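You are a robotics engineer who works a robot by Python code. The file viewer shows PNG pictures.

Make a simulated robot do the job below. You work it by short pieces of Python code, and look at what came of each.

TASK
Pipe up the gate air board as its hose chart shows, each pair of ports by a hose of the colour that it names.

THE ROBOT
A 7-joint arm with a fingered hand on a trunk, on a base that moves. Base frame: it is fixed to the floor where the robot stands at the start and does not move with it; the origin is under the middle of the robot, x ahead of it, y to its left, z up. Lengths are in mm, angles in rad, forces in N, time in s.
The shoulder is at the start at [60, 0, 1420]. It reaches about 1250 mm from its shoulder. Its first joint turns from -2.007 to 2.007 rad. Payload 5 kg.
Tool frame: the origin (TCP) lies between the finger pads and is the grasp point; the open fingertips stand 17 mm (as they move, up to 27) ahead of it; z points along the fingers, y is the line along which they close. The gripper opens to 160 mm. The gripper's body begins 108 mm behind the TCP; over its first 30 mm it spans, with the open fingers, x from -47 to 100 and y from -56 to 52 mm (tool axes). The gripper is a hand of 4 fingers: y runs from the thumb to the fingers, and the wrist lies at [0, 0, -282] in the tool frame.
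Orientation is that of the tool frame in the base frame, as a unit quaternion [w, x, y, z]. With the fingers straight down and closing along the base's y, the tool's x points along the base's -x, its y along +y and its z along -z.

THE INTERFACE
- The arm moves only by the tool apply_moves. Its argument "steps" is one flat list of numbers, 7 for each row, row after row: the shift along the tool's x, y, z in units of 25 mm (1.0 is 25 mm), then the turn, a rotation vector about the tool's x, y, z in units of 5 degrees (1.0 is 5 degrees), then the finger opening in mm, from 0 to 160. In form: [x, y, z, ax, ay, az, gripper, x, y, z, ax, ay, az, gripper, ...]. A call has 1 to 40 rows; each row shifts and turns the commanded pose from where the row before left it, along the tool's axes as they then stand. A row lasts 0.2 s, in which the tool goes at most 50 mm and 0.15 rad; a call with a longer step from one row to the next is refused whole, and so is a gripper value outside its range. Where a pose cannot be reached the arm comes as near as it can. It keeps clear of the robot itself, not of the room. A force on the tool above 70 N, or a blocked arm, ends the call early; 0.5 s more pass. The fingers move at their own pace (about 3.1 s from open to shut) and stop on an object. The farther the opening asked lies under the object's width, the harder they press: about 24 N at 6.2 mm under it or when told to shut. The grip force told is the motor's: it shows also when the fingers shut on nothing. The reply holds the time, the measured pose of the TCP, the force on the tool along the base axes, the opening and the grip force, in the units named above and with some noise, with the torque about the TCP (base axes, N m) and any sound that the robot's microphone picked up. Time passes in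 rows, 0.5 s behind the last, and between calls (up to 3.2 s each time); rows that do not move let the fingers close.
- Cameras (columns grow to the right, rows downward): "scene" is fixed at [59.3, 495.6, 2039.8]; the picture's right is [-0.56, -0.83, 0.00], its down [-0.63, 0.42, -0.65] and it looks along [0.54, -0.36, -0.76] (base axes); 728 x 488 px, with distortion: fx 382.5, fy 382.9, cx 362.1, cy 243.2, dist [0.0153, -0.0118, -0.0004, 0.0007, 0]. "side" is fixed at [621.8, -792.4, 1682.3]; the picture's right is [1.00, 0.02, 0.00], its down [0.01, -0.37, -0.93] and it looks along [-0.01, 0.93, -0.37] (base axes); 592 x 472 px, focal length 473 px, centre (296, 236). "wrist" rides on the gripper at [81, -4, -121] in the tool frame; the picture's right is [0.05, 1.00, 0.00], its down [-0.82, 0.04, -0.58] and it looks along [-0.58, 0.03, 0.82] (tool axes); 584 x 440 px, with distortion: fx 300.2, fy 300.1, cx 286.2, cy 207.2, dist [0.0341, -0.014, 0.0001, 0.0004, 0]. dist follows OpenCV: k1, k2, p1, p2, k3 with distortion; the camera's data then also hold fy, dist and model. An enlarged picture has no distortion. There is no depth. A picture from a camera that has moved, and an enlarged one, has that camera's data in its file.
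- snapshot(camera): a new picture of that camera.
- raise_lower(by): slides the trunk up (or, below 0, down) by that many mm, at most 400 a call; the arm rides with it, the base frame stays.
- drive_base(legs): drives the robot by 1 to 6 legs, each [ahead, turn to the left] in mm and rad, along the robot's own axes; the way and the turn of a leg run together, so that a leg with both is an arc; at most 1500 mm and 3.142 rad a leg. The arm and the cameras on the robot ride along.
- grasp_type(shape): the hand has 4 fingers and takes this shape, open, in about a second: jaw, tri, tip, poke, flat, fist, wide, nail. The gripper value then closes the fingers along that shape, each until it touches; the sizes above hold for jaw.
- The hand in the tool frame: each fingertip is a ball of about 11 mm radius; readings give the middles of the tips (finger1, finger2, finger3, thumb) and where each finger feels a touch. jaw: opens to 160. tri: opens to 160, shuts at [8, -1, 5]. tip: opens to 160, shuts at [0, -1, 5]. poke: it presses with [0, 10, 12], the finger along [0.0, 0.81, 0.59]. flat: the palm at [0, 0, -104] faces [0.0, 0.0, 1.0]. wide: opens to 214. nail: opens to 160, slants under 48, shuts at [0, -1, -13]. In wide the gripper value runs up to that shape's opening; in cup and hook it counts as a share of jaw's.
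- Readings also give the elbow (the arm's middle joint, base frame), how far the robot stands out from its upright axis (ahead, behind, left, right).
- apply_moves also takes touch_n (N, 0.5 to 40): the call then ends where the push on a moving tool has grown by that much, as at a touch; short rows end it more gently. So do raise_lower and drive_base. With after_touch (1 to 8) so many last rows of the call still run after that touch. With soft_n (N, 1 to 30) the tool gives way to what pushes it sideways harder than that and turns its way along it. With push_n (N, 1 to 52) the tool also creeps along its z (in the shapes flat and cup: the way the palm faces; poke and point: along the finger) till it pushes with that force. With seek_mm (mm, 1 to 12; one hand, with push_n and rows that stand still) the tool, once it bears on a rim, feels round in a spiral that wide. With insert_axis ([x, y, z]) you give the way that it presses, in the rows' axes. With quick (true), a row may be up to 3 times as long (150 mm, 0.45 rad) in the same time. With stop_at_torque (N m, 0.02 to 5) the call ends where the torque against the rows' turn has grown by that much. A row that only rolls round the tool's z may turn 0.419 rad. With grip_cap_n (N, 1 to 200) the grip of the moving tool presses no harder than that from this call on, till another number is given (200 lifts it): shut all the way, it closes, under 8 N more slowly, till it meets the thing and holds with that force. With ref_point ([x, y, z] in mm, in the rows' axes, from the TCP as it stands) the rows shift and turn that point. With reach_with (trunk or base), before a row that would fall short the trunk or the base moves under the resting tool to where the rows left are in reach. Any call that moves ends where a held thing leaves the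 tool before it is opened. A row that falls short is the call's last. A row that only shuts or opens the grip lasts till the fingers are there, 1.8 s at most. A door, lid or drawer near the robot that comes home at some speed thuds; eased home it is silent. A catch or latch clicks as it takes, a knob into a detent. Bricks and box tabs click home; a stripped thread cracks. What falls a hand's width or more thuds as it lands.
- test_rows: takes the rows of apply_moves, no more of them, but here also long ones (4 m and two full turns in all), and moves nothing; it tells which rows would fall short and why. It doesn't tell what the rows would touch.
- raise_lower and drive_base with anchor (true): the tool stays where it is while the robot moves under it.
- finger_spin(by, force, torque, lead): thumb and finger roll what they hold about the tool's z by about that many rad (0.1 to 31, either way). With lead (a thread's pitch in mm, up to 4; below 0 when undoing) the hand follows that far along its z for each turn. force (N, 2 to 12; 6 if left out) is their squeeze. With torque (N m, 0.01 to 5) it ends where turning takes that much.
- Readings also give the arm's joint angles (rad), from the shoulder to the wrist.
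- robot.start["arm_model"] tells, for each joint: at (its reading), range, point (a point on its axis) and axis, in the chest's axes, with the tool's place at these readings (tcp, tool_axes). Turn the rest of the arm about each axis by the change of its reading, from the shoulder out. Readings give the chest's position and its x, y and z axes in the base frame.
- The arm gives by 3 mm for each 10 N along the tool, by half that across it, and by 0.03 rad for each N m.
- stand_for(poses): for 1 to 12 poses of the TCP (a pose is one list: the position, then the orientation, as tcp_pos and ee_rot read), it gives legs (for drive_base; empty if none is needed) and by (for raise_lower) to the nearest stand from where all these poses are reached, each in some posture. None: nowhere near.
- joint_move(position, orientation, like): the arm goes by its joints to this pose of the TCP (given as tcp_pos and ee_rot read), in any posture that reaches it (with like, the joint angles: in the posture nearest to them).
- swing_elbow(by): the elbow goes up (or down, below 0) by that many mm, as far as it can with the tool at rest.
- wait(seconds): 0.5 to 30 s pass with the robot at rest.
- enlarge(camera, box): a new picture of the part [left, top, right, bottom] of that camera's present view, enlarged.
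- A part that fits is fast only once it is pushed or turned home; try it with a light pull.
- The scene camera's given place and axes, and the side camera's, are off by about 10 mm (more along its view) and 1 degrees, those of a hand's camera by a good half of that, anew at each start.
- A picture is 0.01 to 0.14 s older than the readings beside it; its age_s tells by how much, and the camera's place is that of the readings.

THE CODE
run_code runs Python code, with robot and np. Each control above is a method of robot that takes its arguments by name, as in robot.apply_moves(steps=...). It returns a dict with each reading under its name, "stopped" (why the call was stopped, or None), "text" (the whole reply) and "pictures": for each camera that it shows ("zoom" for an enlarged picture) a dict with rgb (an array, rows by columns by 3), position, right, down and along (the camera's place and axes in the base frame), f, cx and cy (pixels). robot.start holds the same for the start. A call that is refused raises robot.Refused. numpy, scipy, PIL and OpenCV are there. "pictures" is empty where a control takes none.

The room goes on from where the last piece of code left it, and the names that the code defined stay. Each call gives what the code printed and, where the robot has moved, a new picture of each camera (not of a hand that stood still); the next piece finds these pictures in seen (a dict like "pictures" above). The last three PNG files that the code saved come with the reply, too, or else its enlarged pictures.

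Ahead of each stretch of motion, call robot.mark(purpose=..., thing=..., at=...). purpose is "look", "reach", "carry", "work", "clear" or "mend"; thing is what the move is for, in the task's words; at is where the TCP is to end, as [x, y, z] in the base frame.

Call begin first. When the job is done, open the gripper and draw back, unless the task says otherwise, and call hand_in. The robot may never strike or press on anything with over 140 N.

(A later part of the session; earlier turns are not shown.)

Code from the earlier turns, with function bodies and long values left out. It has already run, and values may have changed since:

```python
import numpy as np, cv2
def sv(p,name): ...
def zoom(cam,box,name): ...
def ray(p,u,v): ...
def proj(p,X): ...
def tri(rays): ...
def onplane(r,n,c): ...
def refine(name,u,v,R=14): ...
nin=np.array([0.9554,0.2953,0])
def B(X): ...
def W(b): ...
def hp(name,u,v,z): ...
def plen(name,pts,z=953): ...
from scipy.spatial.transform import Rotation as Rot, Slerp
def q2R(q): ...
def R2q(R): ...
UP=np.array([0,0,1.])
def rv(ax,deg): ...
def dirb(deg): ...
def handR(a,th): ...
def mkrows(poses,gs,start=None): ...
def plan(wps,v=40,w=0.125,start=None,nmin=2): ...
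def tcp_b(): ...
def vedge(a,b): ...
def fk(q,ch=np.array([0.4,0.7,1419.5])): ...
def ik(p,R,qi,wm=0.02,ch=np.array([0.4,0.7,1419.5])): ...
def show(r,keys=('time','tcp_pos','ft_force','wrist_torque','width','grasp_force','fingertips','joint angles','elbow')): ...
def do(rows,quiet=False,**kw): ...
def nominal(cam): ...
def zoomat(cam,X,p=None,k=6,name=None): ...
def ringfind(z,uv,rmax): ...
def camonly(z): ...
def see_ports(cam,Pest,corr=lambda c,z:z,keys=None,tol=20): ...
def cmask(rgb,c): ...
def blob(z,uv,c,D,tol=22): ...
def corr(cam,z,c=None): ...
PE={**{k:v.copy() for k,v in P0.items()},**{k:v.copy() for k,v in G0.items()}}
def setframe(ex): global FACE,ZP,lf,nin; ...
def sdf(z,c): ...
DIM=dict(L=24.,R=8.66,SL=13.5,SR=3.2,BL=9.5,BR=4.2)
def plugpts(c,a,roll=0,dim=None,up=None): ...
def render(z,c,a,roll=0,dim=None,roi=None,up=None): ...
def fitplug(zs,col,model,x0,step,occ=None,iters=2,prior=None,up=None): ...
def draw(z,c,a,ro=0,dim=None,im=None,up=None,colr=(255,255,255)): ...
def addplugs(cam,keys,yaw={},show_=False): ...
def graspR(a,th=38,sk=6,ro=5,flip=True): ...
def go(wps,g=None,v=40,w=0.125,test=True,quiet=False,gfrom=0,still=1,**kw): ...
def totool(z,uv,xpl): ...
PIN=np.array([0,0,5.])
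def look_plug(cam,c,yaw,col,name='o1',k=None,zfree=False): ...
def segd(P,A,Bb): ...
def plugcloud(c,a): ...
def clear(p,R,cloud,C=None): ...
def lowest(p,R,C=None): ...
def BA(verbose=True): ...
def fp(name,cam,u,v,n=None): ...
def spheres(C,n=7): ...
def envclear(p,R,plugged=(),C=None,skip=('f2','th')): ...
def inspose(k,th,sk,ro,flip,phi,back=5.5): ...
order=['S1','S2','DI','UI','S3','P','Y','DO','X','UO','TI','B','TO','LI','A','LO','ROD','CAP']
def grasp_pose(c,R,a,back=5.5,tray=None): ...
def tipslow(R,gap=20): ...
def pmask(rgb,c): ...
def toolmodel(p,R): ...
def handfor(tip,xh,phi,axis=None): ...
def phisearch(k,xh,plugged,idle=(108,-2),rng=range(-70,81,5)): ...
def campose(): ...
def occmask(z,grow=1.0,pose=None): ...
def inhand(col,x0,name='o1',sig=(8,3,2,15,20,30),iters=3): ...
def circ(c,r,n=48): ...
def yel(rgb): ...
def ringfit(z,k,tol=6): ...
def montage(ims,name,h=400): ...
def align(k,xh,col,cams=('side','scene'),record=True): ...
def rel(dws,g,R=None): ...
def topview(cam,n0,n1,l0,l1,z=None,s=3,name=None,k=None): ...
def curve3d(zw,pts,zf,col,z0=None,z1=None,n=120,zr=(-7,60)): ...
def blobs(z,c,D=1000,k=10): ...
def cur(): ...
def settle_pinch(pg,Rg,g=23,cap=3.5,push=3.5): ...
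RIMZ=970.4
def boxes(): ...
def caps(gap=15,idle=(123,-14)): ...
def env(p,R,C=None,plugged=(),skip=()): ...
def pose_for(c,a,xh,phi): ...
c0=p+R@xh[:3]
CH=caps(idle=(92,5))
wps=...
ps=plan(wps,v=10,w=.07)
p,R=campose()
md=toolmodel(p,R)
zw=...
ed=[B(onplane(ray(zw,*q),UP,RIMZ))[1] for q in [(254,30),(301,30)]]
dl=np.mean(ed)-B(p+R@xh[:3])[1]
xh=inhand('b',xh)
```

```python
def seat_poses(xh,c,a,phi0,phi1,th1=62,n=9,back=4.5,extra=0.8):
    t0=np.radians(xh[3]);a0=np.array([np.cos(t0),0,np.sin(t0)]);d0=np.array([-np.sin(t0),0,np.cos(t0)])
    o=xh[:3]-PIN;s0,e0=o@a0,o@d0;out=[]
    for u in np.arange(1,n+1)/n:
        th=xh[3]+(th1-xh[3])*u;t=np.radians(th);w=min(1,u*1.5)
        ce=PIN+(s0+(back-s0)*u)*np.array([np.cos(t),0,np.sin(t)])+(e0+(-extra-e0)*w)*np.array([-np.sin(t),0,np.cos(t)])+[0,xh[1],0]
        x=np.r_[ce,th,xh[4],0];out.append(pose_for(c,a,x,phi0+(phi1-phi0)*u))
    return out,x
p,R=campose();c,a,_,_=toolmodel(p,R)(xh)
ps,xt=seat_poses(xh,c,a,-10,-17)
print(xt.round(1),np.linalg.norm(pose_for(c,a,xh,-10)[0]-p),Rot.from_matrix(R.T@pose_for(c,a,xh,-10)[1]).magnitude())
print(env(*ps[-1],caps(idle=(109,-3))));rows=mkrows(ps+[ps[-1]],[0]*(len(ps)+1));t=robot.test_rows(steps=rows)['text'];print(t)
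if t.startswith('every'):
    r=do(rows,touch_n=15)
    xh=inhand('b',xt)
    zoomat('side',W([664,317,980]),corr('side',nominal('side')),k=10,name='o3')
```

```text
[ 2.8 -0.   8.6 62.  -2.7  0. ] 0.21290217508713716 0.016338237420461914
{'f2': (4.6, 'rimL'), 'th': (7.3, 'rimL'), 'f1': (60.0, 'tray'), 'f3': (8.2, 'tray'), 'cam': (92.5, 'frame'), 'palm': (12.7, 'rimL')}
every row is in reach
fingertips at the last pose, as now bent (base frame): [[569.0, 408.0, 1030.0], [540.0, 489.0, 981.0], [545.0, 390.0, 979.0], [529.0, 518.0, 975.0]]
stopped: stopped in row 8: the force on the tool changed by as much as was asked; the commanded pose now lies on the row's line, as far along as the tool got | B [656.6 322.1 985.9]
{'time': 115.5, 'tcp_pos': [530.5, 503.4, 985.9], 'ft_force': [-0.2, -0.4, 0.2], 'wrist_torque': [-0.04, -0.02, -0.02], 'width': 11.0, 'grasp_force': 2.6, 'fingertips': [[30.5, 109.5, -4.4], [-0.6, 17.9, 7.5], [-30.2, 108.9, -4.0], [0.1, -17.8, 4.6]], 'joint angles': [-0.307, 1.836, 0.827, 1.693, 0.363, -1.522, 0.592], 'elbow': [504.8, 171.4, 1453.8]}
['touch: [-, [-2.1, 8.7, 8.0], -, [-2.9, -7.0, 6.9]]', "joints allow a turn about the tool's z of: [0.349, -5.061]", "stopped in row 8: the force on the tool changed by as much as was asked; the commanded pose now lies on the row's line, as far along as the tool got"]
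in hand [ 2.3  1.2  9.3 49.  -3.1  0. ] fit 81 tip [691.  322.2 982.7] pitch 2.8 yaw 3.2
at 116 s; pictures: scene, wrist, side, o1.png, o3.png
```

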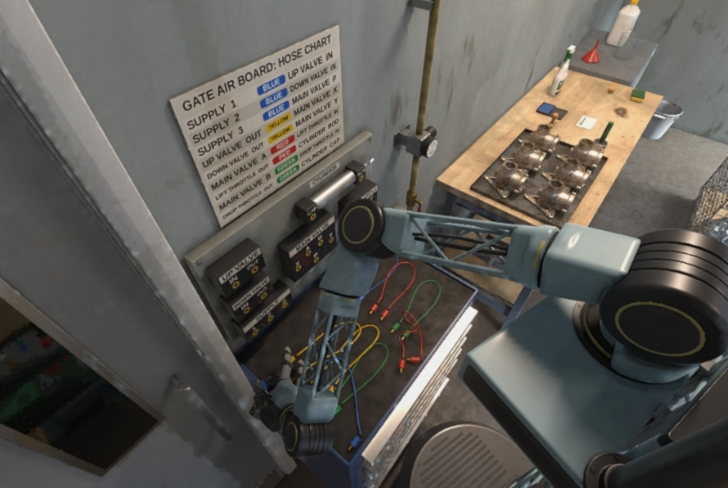

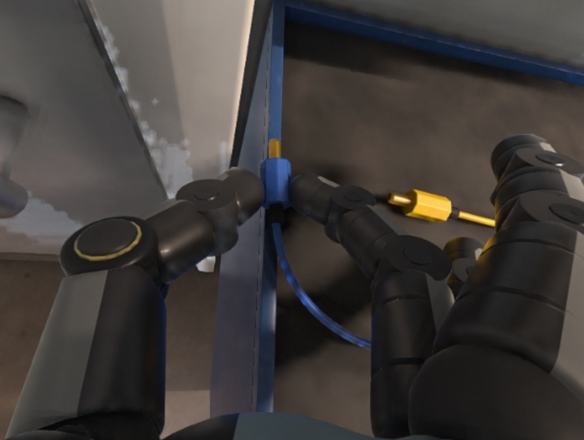

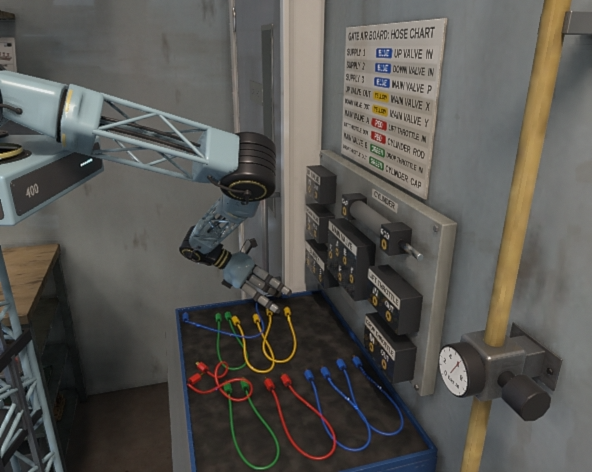

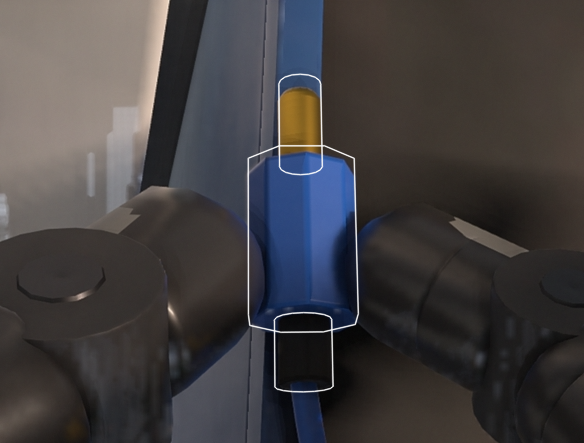

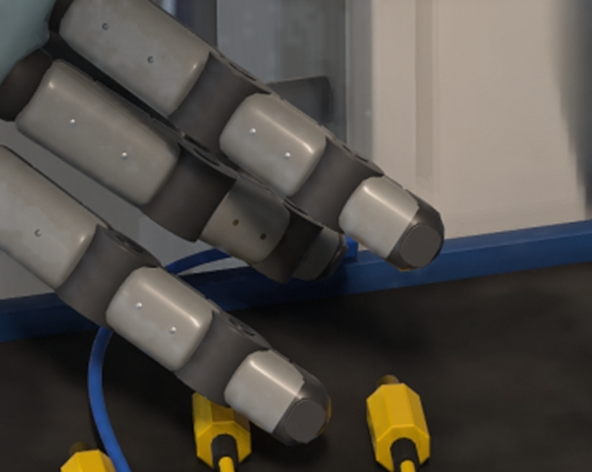

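```python
p,R=campose();print('hand tilt',np.degrees(np.arcsin(R[:,2]@nin)))
cw=c.copy();xn=np.r_[R.T@(cw-p),np.degrees(np.arctan2(a@R[:,2],a@R[:,0])),xh[4],0];print(xn.round(1))
ps,xt=seat_poses(xn,cw,a,-15,-17,n=5,extra=1.0)
r=do(mkrows(ps+[ps[-1]]*2,[0]*(len(ps)+2)),touch_n=20,grip_cap_n=1.5)
zoom('wrist',[200,110,360,240],'o1')
```

```text
hand tilt 52.32292506373435
[-0.1  1.2 10.9 52.5 -3.1  0. ]
stopped: None | B [655.7 321.8 981.2]
{'time': 117.2, 'tcp_pos': [529.8, 502.8, 981.2], 'ft_force': [-0.3, -0.5, 0.8], 'wrist_torque': [0.0, -0.01, -0.03], 'width': 10.2, 'grasp_force': 1.7, 'fingertips': [[29.9, 117.9, -8.8], [-0.6, 17.9, 7.5], [-30.2, 117.0, -9.2], [0.1, -17.8, 4.6]], 'joint angles': [-0.361, 1.874, 0.761, 1.651, 0.243, -1.625, 0.674], 'elbow': [484.4, 195.2, 1434.1]}
['mean force: [-0.01, -0.46, 1.12]', 'touch: [-, [0.2, 8.3, 6.0], -, [0.5, -7.1, 4.7]]', "joints allow a turn about the tool's z of: [0.0, -4.712]"]
at 117 s; pictures: scene, wrist, side, o1.png
```

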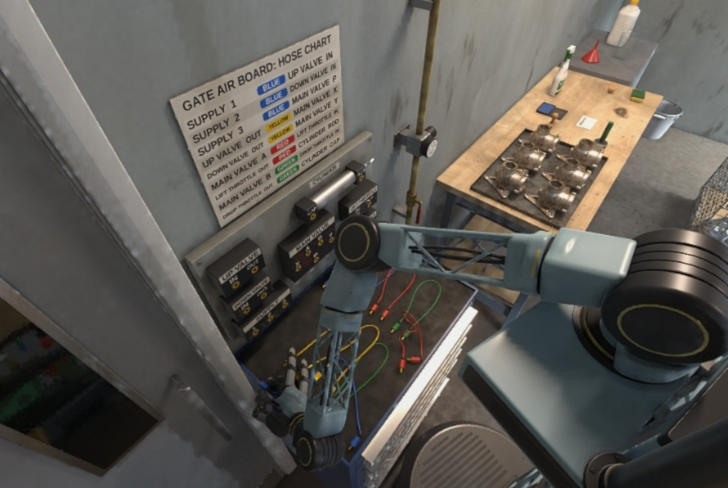

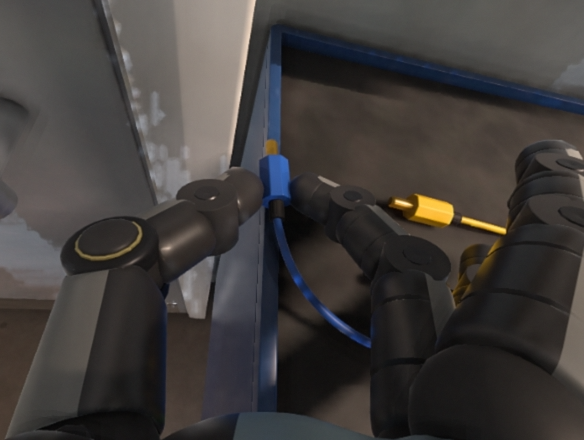

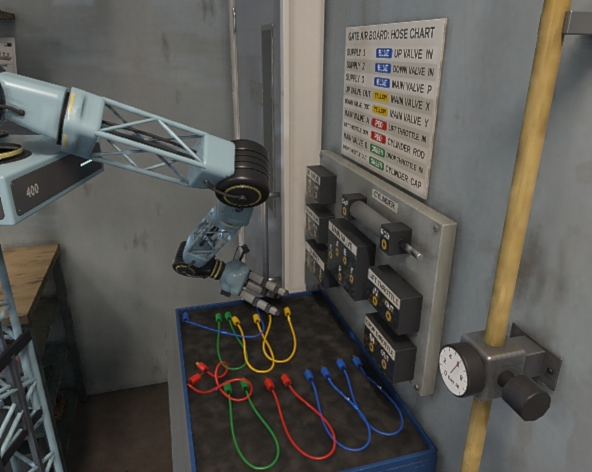

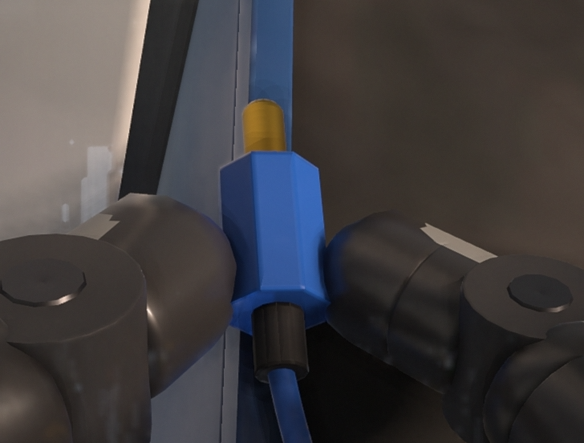

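```python
xh=inhand('b',[2.5,0.3,9,62,-6,0],sig=(3,2,1,4,6,30))
def phisearch(k,xh,plugged,idle=(92,5),rng=range(-90,91,10)):
    out=[]
    for phi in rng:
        p,R=handfor(PE[k]+nin*DIM['SL'],xh,phi);out.append((phi,)+envclear(p,R,plugged,caps(idle=idle)))
    print(k,' '.join('%d:%.0f(%s/%s)'%o for o in out))
phisearch('S1',xh,[]);phisearch('S1',xh,[],idle=(70,7))
for i,k in enumerate(order): phisearch(k,np.array([2.5,0.3,9,62,0,0]),order[:i],rng=range(-90,91,15))
```

```text
in hand [ 3.4  0.8  9.4 59.  -4.  -5.3] fit 74 tip [691.  321.7 981.7] pitch 1.9 yaw 3.4
S1 -90:-5(f1/down) -80:-6(f1/down) -70:-4(f1/down) -60:-1(f1/down) -50:5(f1/down) -40:3(f1/sup) -30:-6(f1/sup) -20:-6(f1/sup) -10:-6(f1/sup) 0:-6(f1/sup) 10:-6(f1/sup) 20:-2(f1/sup) 30:10(f1/sup) 40:23(f1/sup) 50:24(th/sup) 60:24(th/sup) 70:24(th/sup) 80:24(th/sup) 90:24(th/sup)
S1 -90:5(f1/sup) -80:6(f1/sup) -70:5(f1/sup) -60:2(f1/sup) -50:-4(f1/sup) -40:-8(f1/sup) -30:-9(f1/sup) -20:-9(f1/sup) -10:-9(f1/sup) 0:-9(f1/sup) 10:-9(f1/sup) 20:-9(f1/sup) 30:-2(f1/sup) 40:9(f1/sup) 50:19(f1/sup) 60:24(th/sup) 70:24(th/sup) 80:24(th/sup) 90:24(th/sup)
S1 -90:-7(f1/down) -75:-8(f1/down) -60:-8(f1/down) -45:1(f1/down) -30:0(f1/sup) -15:-12(f1/sup) 0:-12(f1/sup) 15:-12(f1/sup) 30:-3(f1/sup) 45:19(f1/sup) 60:27(th/sup) 75:27(th/sup) 90:27(th/sup)
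S2 -90:-7(f1/down) -75:-8(f1/down) -60:-14(th/S1) -45:-14(th/S1) -30:-13(th/S1) -15:-8(f1/sup) 0:-2(f1/sup) 15:2(f1/sup) 30:2(f1/sup) 45:19(f1/sup) 60:27(th/sup) 75:27(th/sup) 90:27(th/sup)
DI -90:-8(f1/up) -75:-8(f1/up) -60:-8(f1/up) -45:0(f1/up) -30:-0(f1/down) -15:-8(f1/down) 0:-4(f1/down) 15:-0(f1/down) 30:-0(f1/down) 45:-5(f1/sup) 60:-12(f1/sup) 75:-12(f1/sup) 90:-12(f1/sup)
UI -90:24(f1/up) -75:27(f3/up) -60:17(f3/up) -45:16(f3/up) -30:1(f1/up) -15:-8(f1/up) 0:-4(f1/up) 15:-0(f1/up) 30:-1(f1/up) 45:-4(f1/down) 60:-12(f1/down) 75:-12(f1/down) 90:-12(f1/down)
S3 -90:-7(f1/down) -75:-4(th/S2) -60:-15(th/S2) -45:-12(th/S2) -30:-15(th/S2) -15:-8(th/S2) 0:4(th/S2) 15:12(th/S2) 30:18(th/S2) 45:23(th/S2) 60:27(th/sup) 75:27(th/sup) 90:27(th/sup)
P -90:-12(f1/main) -75:-12(f1/main) -60:-12(f1/main) -45:-12(f1/main) -30:-12(f1/main) -15:-10(f1/main) 0:-6(f1/main) 15:-3(f1/main) 30:-3(f1/main) 45:18(f1/main) 60:27(th/main) 75:27(th/main) 90:27(th/main)
Y -90:-6(f1/main) -75:-2(f1/main) -60:-5(f1/main) -45:0(th/P) -30:6(f1/lift) -15:-8(f1/lift) 0:-12(f1/lift) 15:-12(f1/lift) 30:5(f1/lift) 45:-8(f1/drop) 60:3(f1/drop) 75:20(f1/drop) 90:27(th/main)
DO -90:-8(f1/up) -75:-8(f1/up) -60:-15(th/DI) -45:-13(th/DI) -30:-14(th/DI) -15:-7(th/DI) 0:1(f1/main) 15:-2(f1/main) 30:0(f1/main) 45:-4(f1/sup) 60:-12(f1/sup) 75:-12(f1/sup) 90:-12(f1/sup)
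X -90:-3(f1/main) -75:-2(f1/main) -60:-5(f1/main) -45:-11(f1/main) -30:-12(f1/main) -15:-12(f1/main) 0:-12(f1/main) 15:-12(f1/main) 30:-13(f3/P) 45:-8(f1/main) 60:-1(f1/P) 75:-8(f1/P) 90:-14(f1/P)
UO -90:9(th/UI) -75:-3(th/UI) -60:-15(th/UI) -45:-13(th/UI) -30:-14(th/UI) -15:-7(th/UI) 0:5(th/UI) 15:13(th/UI) 30:4(f1/main) 45:8(f1/main) 60:9(f3/DO) 75:-2(f3/DO) 90:-11(f1/down)
TI -90:-8(f1/lift) -75:-8(f1/lift) -60:-8(f1/lift) -45:0(f1/lift) -30:-0(f1/drop) -15:-12(f1/drop) 0:-10(f1/drop) 15:-8(f1/drop) 30:-2(f1/drop) 45:19(f1/drop) 60:27(th/drop) 75:27(th/drop) 90:27(th/drop)
B -90:-9(th/P) -75:-8(f1/cap) -60:6(f1/tube) -45:11(f1/main) -30:-3(f1/main) -15:8(f1/main) 0:14(f2/Y) 15:5(f2/Y) 30:-4(f2/Y) 45:-9(f2/Y) 60:-14(f2/Y) 75:-12(f2/Y) 90:-7(f2/Y)
TO -90:-8(f1/lift) -75:-8(f1/lift) -60:-12(th/TI) -45:-14(th/TI) -30:-12(th/TI) -15:-4(th/TI) 0:7(th/TI) 15:16(th/TI) 30:23(th/TI) 45:27(th/drop) 60:27(th/drop) 75:27(th/drop) 90:27(th/drop)
LI -90:12(cam/B) -75:8(f1/rod) -60:10(f1/rod) -45:16(f3/lift) -30:1(f1/lift) -15:-12(f1/lift) 0:-10(f1/lift) 15:-8(f1/lift) 30:-4(f1/lift) 45:-4(f1/drop) 60:-12(f1/drop) 75:-12(f1/drop) 90:-12(f1/drop)
A -90:-10(th/X) -75:-15(th/X) -60:-16(th/X) -45:-8(th/X) -30:-4(f1/main) -15:-12(f1/main) 0:-12(f3/Y) 15:-12(f1/main) 30:-15(f1/Y) 45:-13(f1/Y) 60:-12(f2/B) 75:-7(f3/P) 90:-6(f2/P)
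LO -90:11(th/LI) -75:-1(th/LI) -60:-12(th/LI) -45:-14(th/LI) -30:-12(th/LI) -15:-4(th/LI) 0:7(th/LI) 15:16(th/LI) 30:23(th/LI) 45:17(f3/drop) 60:9(f3/TO) 75:-2(f3/TO) 90:-12(f1/drop)
ROD -90:31(f2/rod) -75:30(th/rod) -60:30(th/rod) -45:30(f2/rod) -30:27(f1/tube) -15:17(f1/tube) 0:20(f1/tube) 15:24(f1/tube) 30:16(f3/lift) 45:16(f3/lift) 60:-2(f1/lift) 75:-12(f1/lift) 90:-12(f1/lift)
CAP -90:30(th/main) -75:30(th/cap) -60:29(th/cap) -45:28(f3/tube) -30:25(f3/tube) -15:7(f1/tube) 0:-3(f1/tube) 15:-3(f1/tube) 30:7(f1/tube) 45:-3(f1/main) 60:-12(f1/main) 75:-12(f1/main) 90:-12(f1/main)
at 117 s; pictures: o1.png
```

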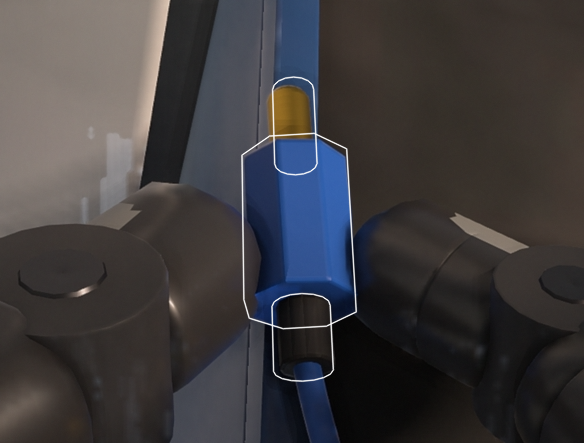

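```python
PE['S1']=W([FACE,253.7,1105.0])
xh=np.array([2.5,0.3,9,62,-6,0.])
robot.mark(purpose='carry',thing='blue hose plug to SUPPLY 1',at=[float(x) for x in (PE['S1']-nin*45).round()])
def safe(ps,C=None,plugged=(),skip=()):
    o=[envclear(a_,b_,plugged,C or caps(idle=(90,5)),skip=skip) for a_,b_ in ps];return [(float(x[0]),x[1]+'/'+x[2]) for x in o]
p,R=cur()
wps=[(p+W([-4,0,22]),R),pose_for(W([660,285,1060]),nin,xh,5),handfor(PE['S1']-nin*32,xh,47),handfor(PE['S1']-nin*13,xh,50)]
ps=plan(wps,v=28,w=.12);print(safe(ps))
r=do([0,0,0,0,0,0,0]*2,quiet=True,grip_cap_n=8) if False else None
ps=[(p,R)]+ps+[ps[-1]];rows=mkrows(ps,[0]*len(ps));t=robot.test_rows(steps=rows)['text'];print(t)
if t.startswith('every'):
    r=do(rows,grip_cap_n=8)
    xh=inhand('b',xh,sig=(4,2,1.5,8,8,30))
    e,a,dx=align('S1',xh,'b')
```

```text
[(7.5, 'f3/tray'), (23.7, 'f3/tray'), (30.0, 'th/frame'), (34.3, 'th/frame'), (37.6, 'f3/tray'), (38.9, 'f3/tray'), (40.5, 'f3/tray'), (42.9, 'f3/tray'), (45.6, 'f3/tray'), (47.7, 'f3/tray'), (48.3, 'f3/tray'), (47.1, 'f3/tray'), (35.1, 'th/sup'), (28.6, 'th/sup')]
every row is in reach
fingertips at the last pose, as now bent (base frame): [[607.0, 367.0, 1018.0], [593.0, 445.0, 1088.0], [566.0, 405.0, 995.0], [589.0, 460.0, 1120.0]]
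stopped: None | B [ 695.5  253.3 1105.9]
{'time': 120.9, 'tcp_pos': [588.2, 449.3, 1105.9], 'ft_force': [-0.2, 0.0, -0.4], 'wrist_torque': [0.02, -0.03, 0.03], 'width': 8.8, 'grasp_force': 3.5, 'fingertips': [[29.7, 102.9, 0.2], [-0.1, 17.4, 7.3], [-29.8, 103.1, -0.4], [0.1, -17.8, 4.6]], 'joint angles': [0.251, 1.861, 0.806, 1.984, -0.49, -1.215, 1.595], 'elbow': [522.4, -87.2, 1437.4]}
['touch: [-, [-0.1, 9.2, 5.9], -, [0.4, -6.7, 3.8]]', "joints allow a turn about the tool's z of: [0.175, -5.585]"]
in hand [ 2.9  0.9 10.  58.2 -4.7 -0.9] fit 61 tip [ 729.3  251.5 1101.1] pitch 1.0 yaw -3.8
wrist ring off [2.8 3.4] q 0.61; side ring off [ 0.  -0.2] q 0.21; scene ring off [ 0.2 -0.3] q 0.45; side depth 3.8 score 0.6 lever 0.09; scene depth 2.0 score 0.47 lever 0.77; 
port - tip [7.5 0.8 1.8] depth shift 2.0
at 121 s; pictures: scene, wrist, side, o1.png, o2.png
```

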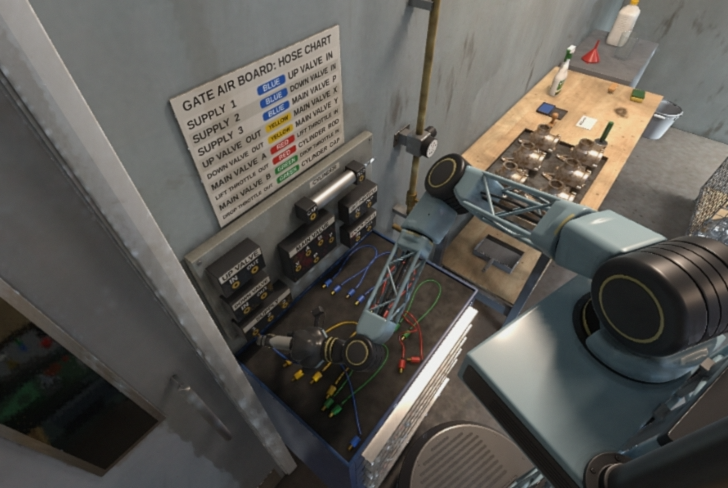

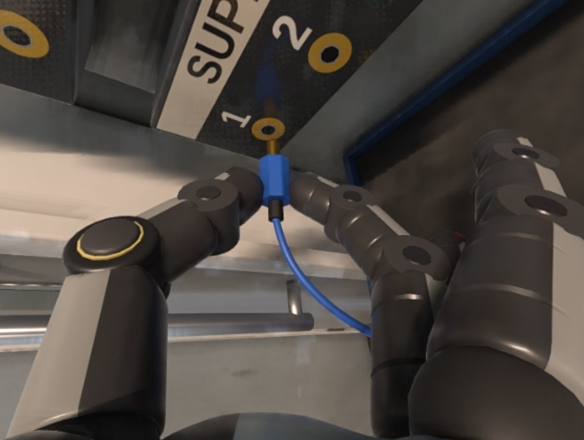

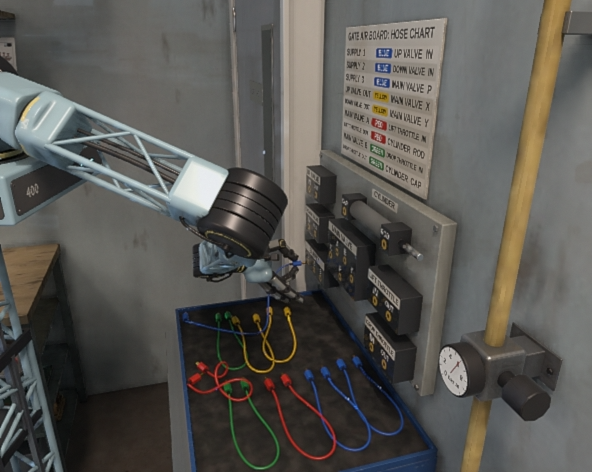

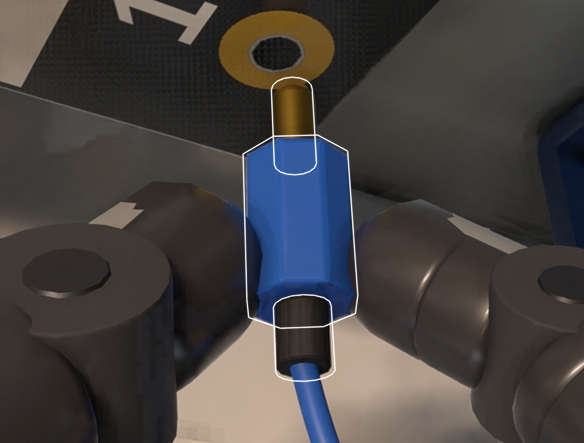

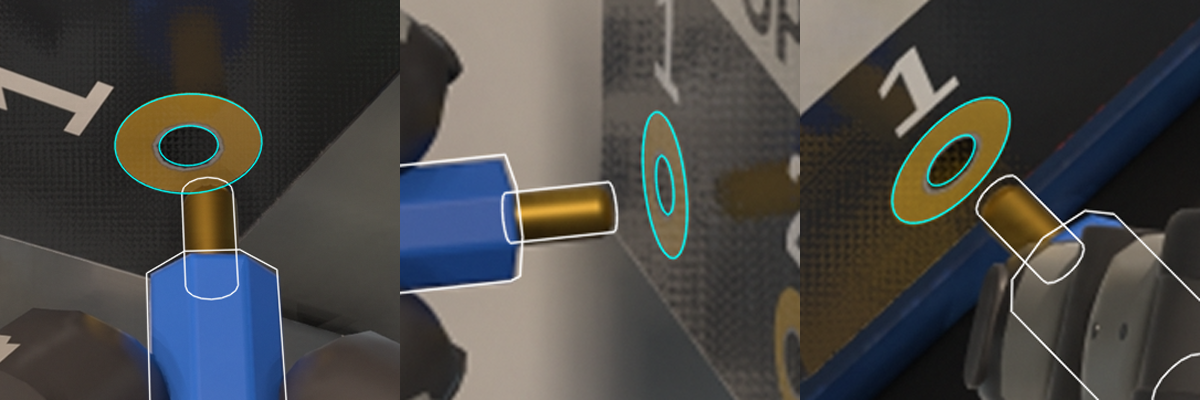

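```python
robot.mark(purpose='work',thing='blue hose plug into SUPPLY 1',at=[float(x) for x in (PE['S1']-21*nin).round()])
xh[:3]+=dx*0.5
r=do(rel([[2,e[1],e[2]],[2,0,0],[0,0,0],[0,0,0]],0),grip_cap_n=14)
e,a,dx=align('S1',xh,'b')
```

```text
stopped: None | B [ 697.6  254.1 1107.6]
{'time': 121.8, 'tcp_pos': [590.0, 450.7, 1107.6], 'ft_force': [-0.5, 1.0, -0.2], 'wrist_torque': [0.01, 0.01, 0.03], 'width': 9.7, 'grasp_force': 6.5, 'fingertips': [[29.9, 95.9, 3.5], [-0.1, 17.4, 7.3], [-29.8, 97.2, 2.5], [0.6, -16.3, 3.5]], 'joint angles': [0.25, 1.859, 0.812, 1.981, -0.485, -1.211, 1.595], 'elbow': [523.5, -83.7, 1443.9]}
['mean force: [-0.01, -0.32, -0.19]', 'touch: [-, [0.0, 9.4, 6.2], -, [-0.5, -7.0, 5.0]]', "joints allow a turn about the tool's z of: [0.175, -5.585]"]
wrist ring off [1.5 3.8] q 0.6; side ring off [-0.  -0.1] q 0.21; scene ring off [ 0.3 -0.2] q 0.47; side depth -2.6 score 0.6 lever 0.09; scene depth 1.2 score 0.48 lever 0.77; 
port - tip [ 4.6 -0.3  0.2] depth shift 1.2
at 122 s; pictures: scene, wrist, side, o2.png
```

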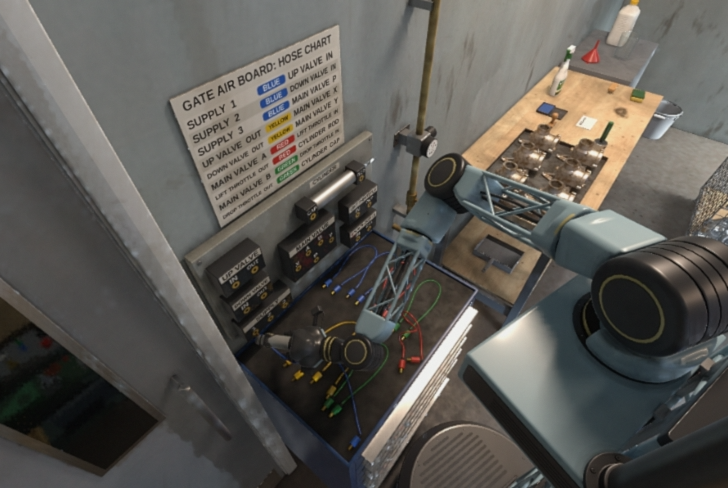

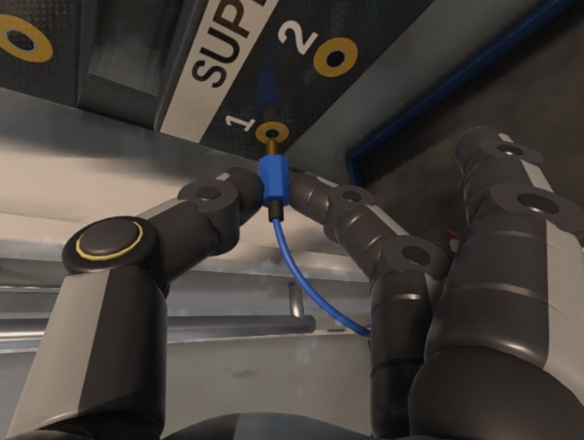

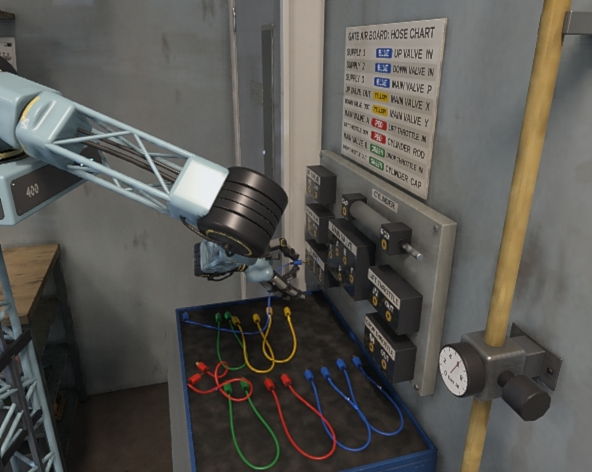

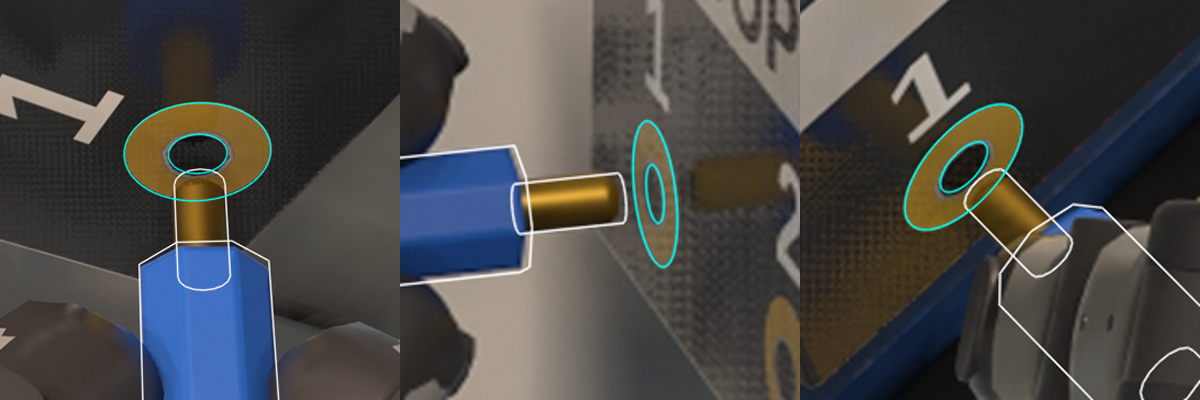

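```python
def lookport(k,name='o2',cams=('wrist','side','scene'),half=34):
    ims=[]
    for cam in cams:
        X=PE[k]-nin*14;pc=corr(cam,nominal(cam));z=zoomat(cam,X,pc,k=3 if cam=='wrist' else 11)
        if z is None: continue
        z=corr(cam,z);im=z['rgb'];uv=proj(z,X);s=z['f']/((X-z['position'])@z['along']);h=int(min(half*s,im.shape[0]/2));x0=int(np.clip(uv[0]-h,0,im.shape[1]-2*h));y0=int(np.clip(uv[1]-h,0,im.shape[0]-2*h))
        ims.append((255*(im[y0:y0+2*h,x0:x0+2*h]/255.)**0.8).astype(np.uint8))
    montage(ims,name)
r=do(rel([[1,-0.2,0.1]]+[[1.5,0,0]]*13,0),grip_cap_n=28,touch_n=6)
lookport('S1')
```

```text
stopped: stopped in row 14: the force on the tool changed by as much as was asked; the commanded pose now lies on the row's line, as far along as the tool got | B [ 712.8  254.6 1107.2]
{'time': 125.1, 'tcp_pos': [604.3, 455.7, 1107.2], 'ft_force': [-1.7, -0.7, 0.7], 'wrist_torque': [0.04, -0.04, -0.01], 'width': 9.9, 'grasp_force': 23.7, 'fingertips': [[30.6, 95.4, 3.0], [-0.5, 16.1, 5.9], [-30.2, 93.9, 4.6], [-0.1, -15.4, 2.8]], 'joint angles': [0.246, 1.854, 0.822, 1.955, -0.478, -1.183, 1.6], 'elbow': [526.4, -84.8, 1447.2]}
['touch: [-, [0.1, 9.6, 5.0], -, [0.2, -6.9, 4.5]]', "joints allow a turn about the tool's z of: [0.175, -5.585]", "stopped in row 14: the force on the tool changed by as much as was asked; the commanded pose now lies on the row's line, as far along as the tool got"]
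at 125 s; pictures: scene, wrist, side, o2.png
```

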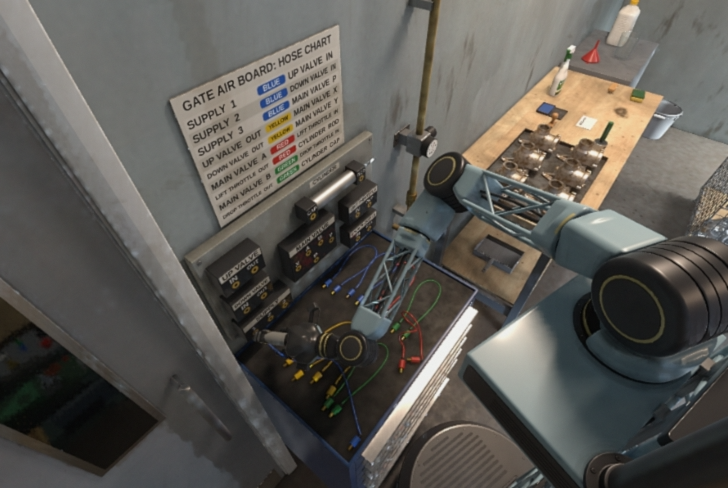

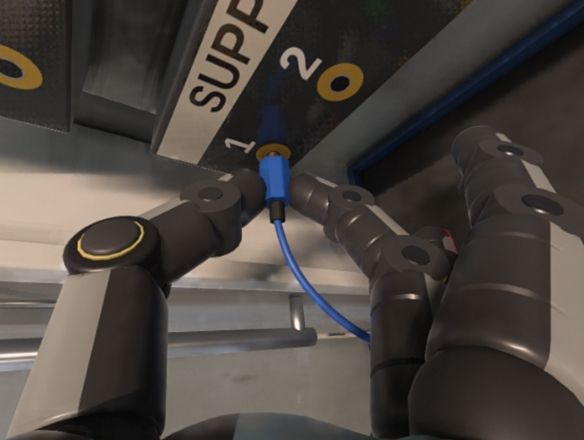

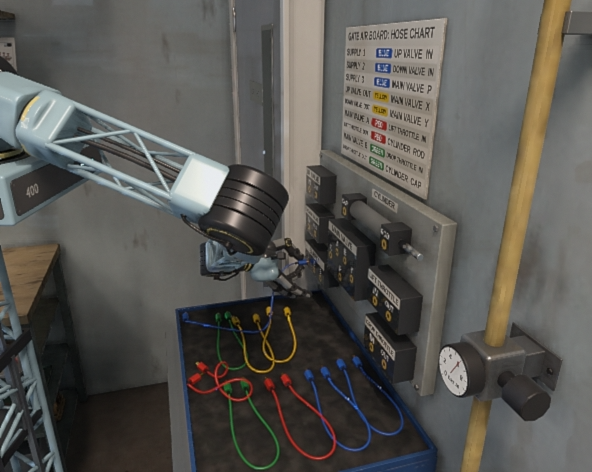

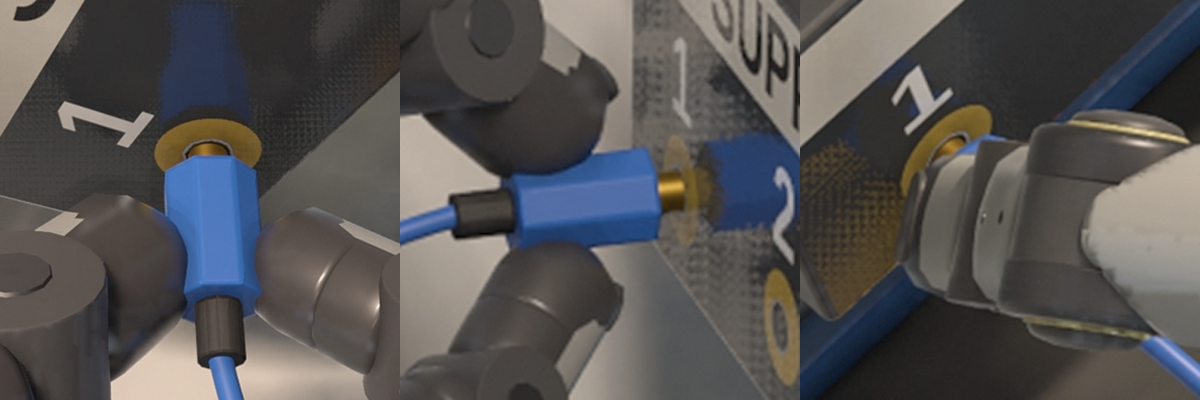

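```python
p,R=cur();ax=[float(x) for x in R.T@nin]
r=do([0,0,0,0,0,0,0]*6,push_n=18,insert_axis=ax)
print(r['text'][-300:])
lookport('S1')
```

```text
stopped: None | B [ 719.1  253.8 1107.9]
{'time': 126.5, 'tcp_pos': [610.6, 456.9, 1107.9], 'ft_force': [-10.7, -4.6, -0.1], 'wrist_torque': [-0.04, 0.05, 0.03], 'width': 10.3, 'grasp_force': 23.8, 'fingertips': [[30.3, 95.6, 4.6], [0.2, 16.6, 6.3], [-30.2, 93.9, 4.6], [0.1, -14.2, 3.4]], 'joint angles': [0.244, 1.848, 0.829, 1.943, -0.473, -1.166, 1.606], 'elbow': [527.0, -84.6, 1445.8]}
['mean force: [-9.82, -4.11, 0.41]', 'touch: [-, [-0.4, 9.5, 5.3], -, [0.7, -6.1, 3.9]]', "joints allow a turn about the tool's z of: [0.175, -5.585]", 'heard: snap']
w a turn about the tool's z of: [0.175, -5.585]
trunk travel left (down, up): [-968.0, 22.0]
robot x, y, heading: [0.6, 3.3, -0.005]
stands out: [656.0, 310.0, 487.0, 350.0]
chest position: [-1.1, -1.1, 1613.0]
chest axes: [[1.0, 0.0, 0.0007], [0.0, 1.0, 0.0003], [-0.0007, -0.0003, 1.0]]
heard: snap
at 127 s; pictures: scene, wrist, side, o2.png
```

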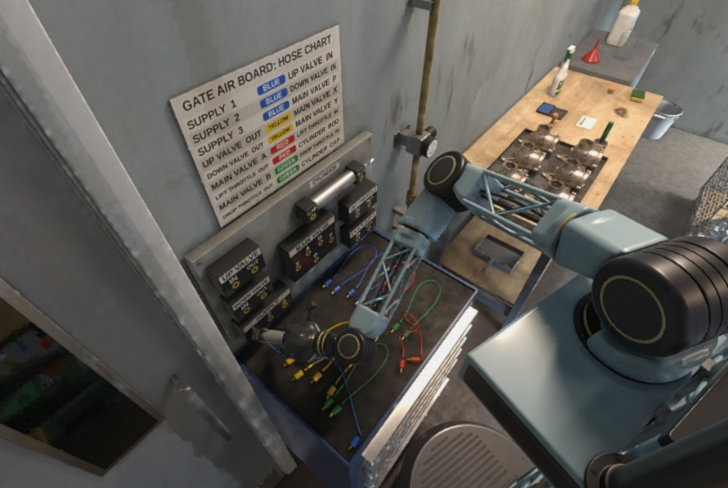

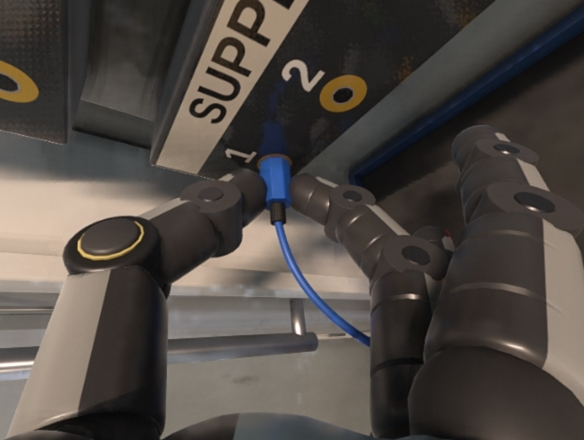

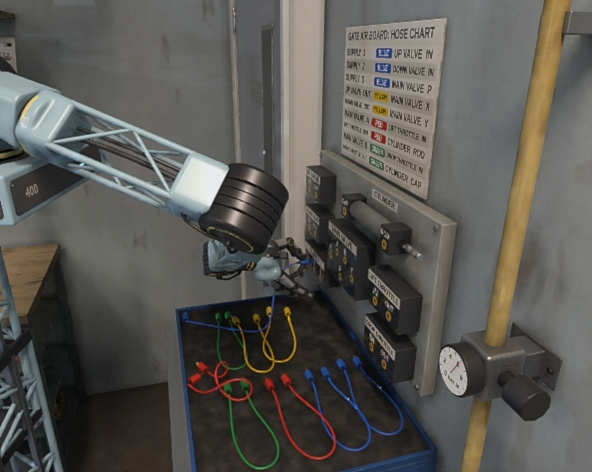

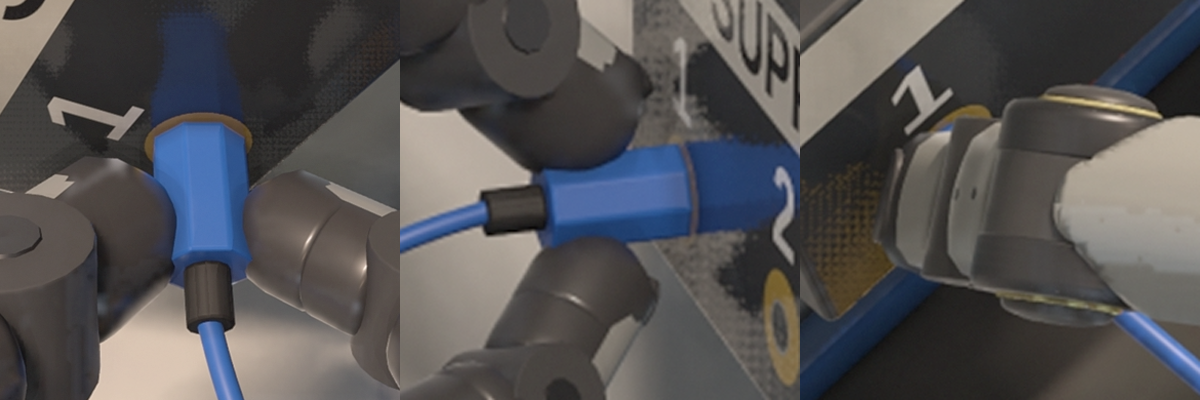

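```python
r=do(rel([[-2.5,0,0],[-2.0,0,0],[0,0,0],[0,0,0],[0,0,0]],0))
robot.mark(purpose='clear',thing='blue hose plug in SUPPLY 1',at=[float(x) for x in (cur()[0]-cur()[1][:,2]*70).round()])
DONE=['S1']
def release(g=26,back=70,up=25):
    p,R=cur();d=B(-R[:,2])*back+B(R[:,0])*up
    return do(rel([[0,0,0],d*.12,d*.25,d*.33,d*.3],g),grip_cap_n=6)
r=release()
lookport('S1');topview('scene',340,810,-350,330,s=1.3,name='o1')
```

```text
stopped: None | B [ 718.7  253.5 1108. ]
{'time': 127.6, 'tcp_pos': [610.3, 456.5, 1108.0], 'ft_force': [-2.4, -1.5, -0.1], 'wrist_torque': [-0.02, 0.03, 0.07], 'width': 10.1, 'grasp_force': 23.7, 'fingertips': [[30.3, 95.6, 4.6], [0.2, 16.6, 6.3], [-30.2, 93.9, 4.6], [0.0, -15.1, 3.3]], 'joint angles': [0.246, 1.85, 0.827, 1.946, -0.475, -1.169, 1.602], 'elbow': [522.6, -82.1, 1446.8]}
['mean force: [-2.99, -1.42, 0.04]', 'touch: [-, [-0.5, 8.4, 4.5], -, [0.2, -5.3, 3.9]]', "joints allow a turn about the tool's z of: [0.175, -5.585]"]
stopped: None | B [ 669.1  208.2 1137.4]
{'time': 129.8, 'tcp_pos': [576.5, 398.4, 1137.4], 'ft_force': [0.4, 0.5, 0.0], 'wrist_torque': [-0.02, 0.0, 0.03], 'width': 26.3, 'grasp_force': 0.2, 'fingertips': [[29.4, 124.0, -15.3], [0.2, 24.3, 5.7], [-30.3, 124.8, -15.5], [0.6, -25.0, 3.8]], 'joint angles': [0.356, 1.801, 0.77, 2.117, -0.515, -1.23, 1.58], 'elbow': [518.4, -139.8, 1466.4]}
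["joints allow a turn about the tool's z of: [0.175, -5.76]"]
at 130 s; pictures: scene, wrist, side, o2.png, o1.png
```

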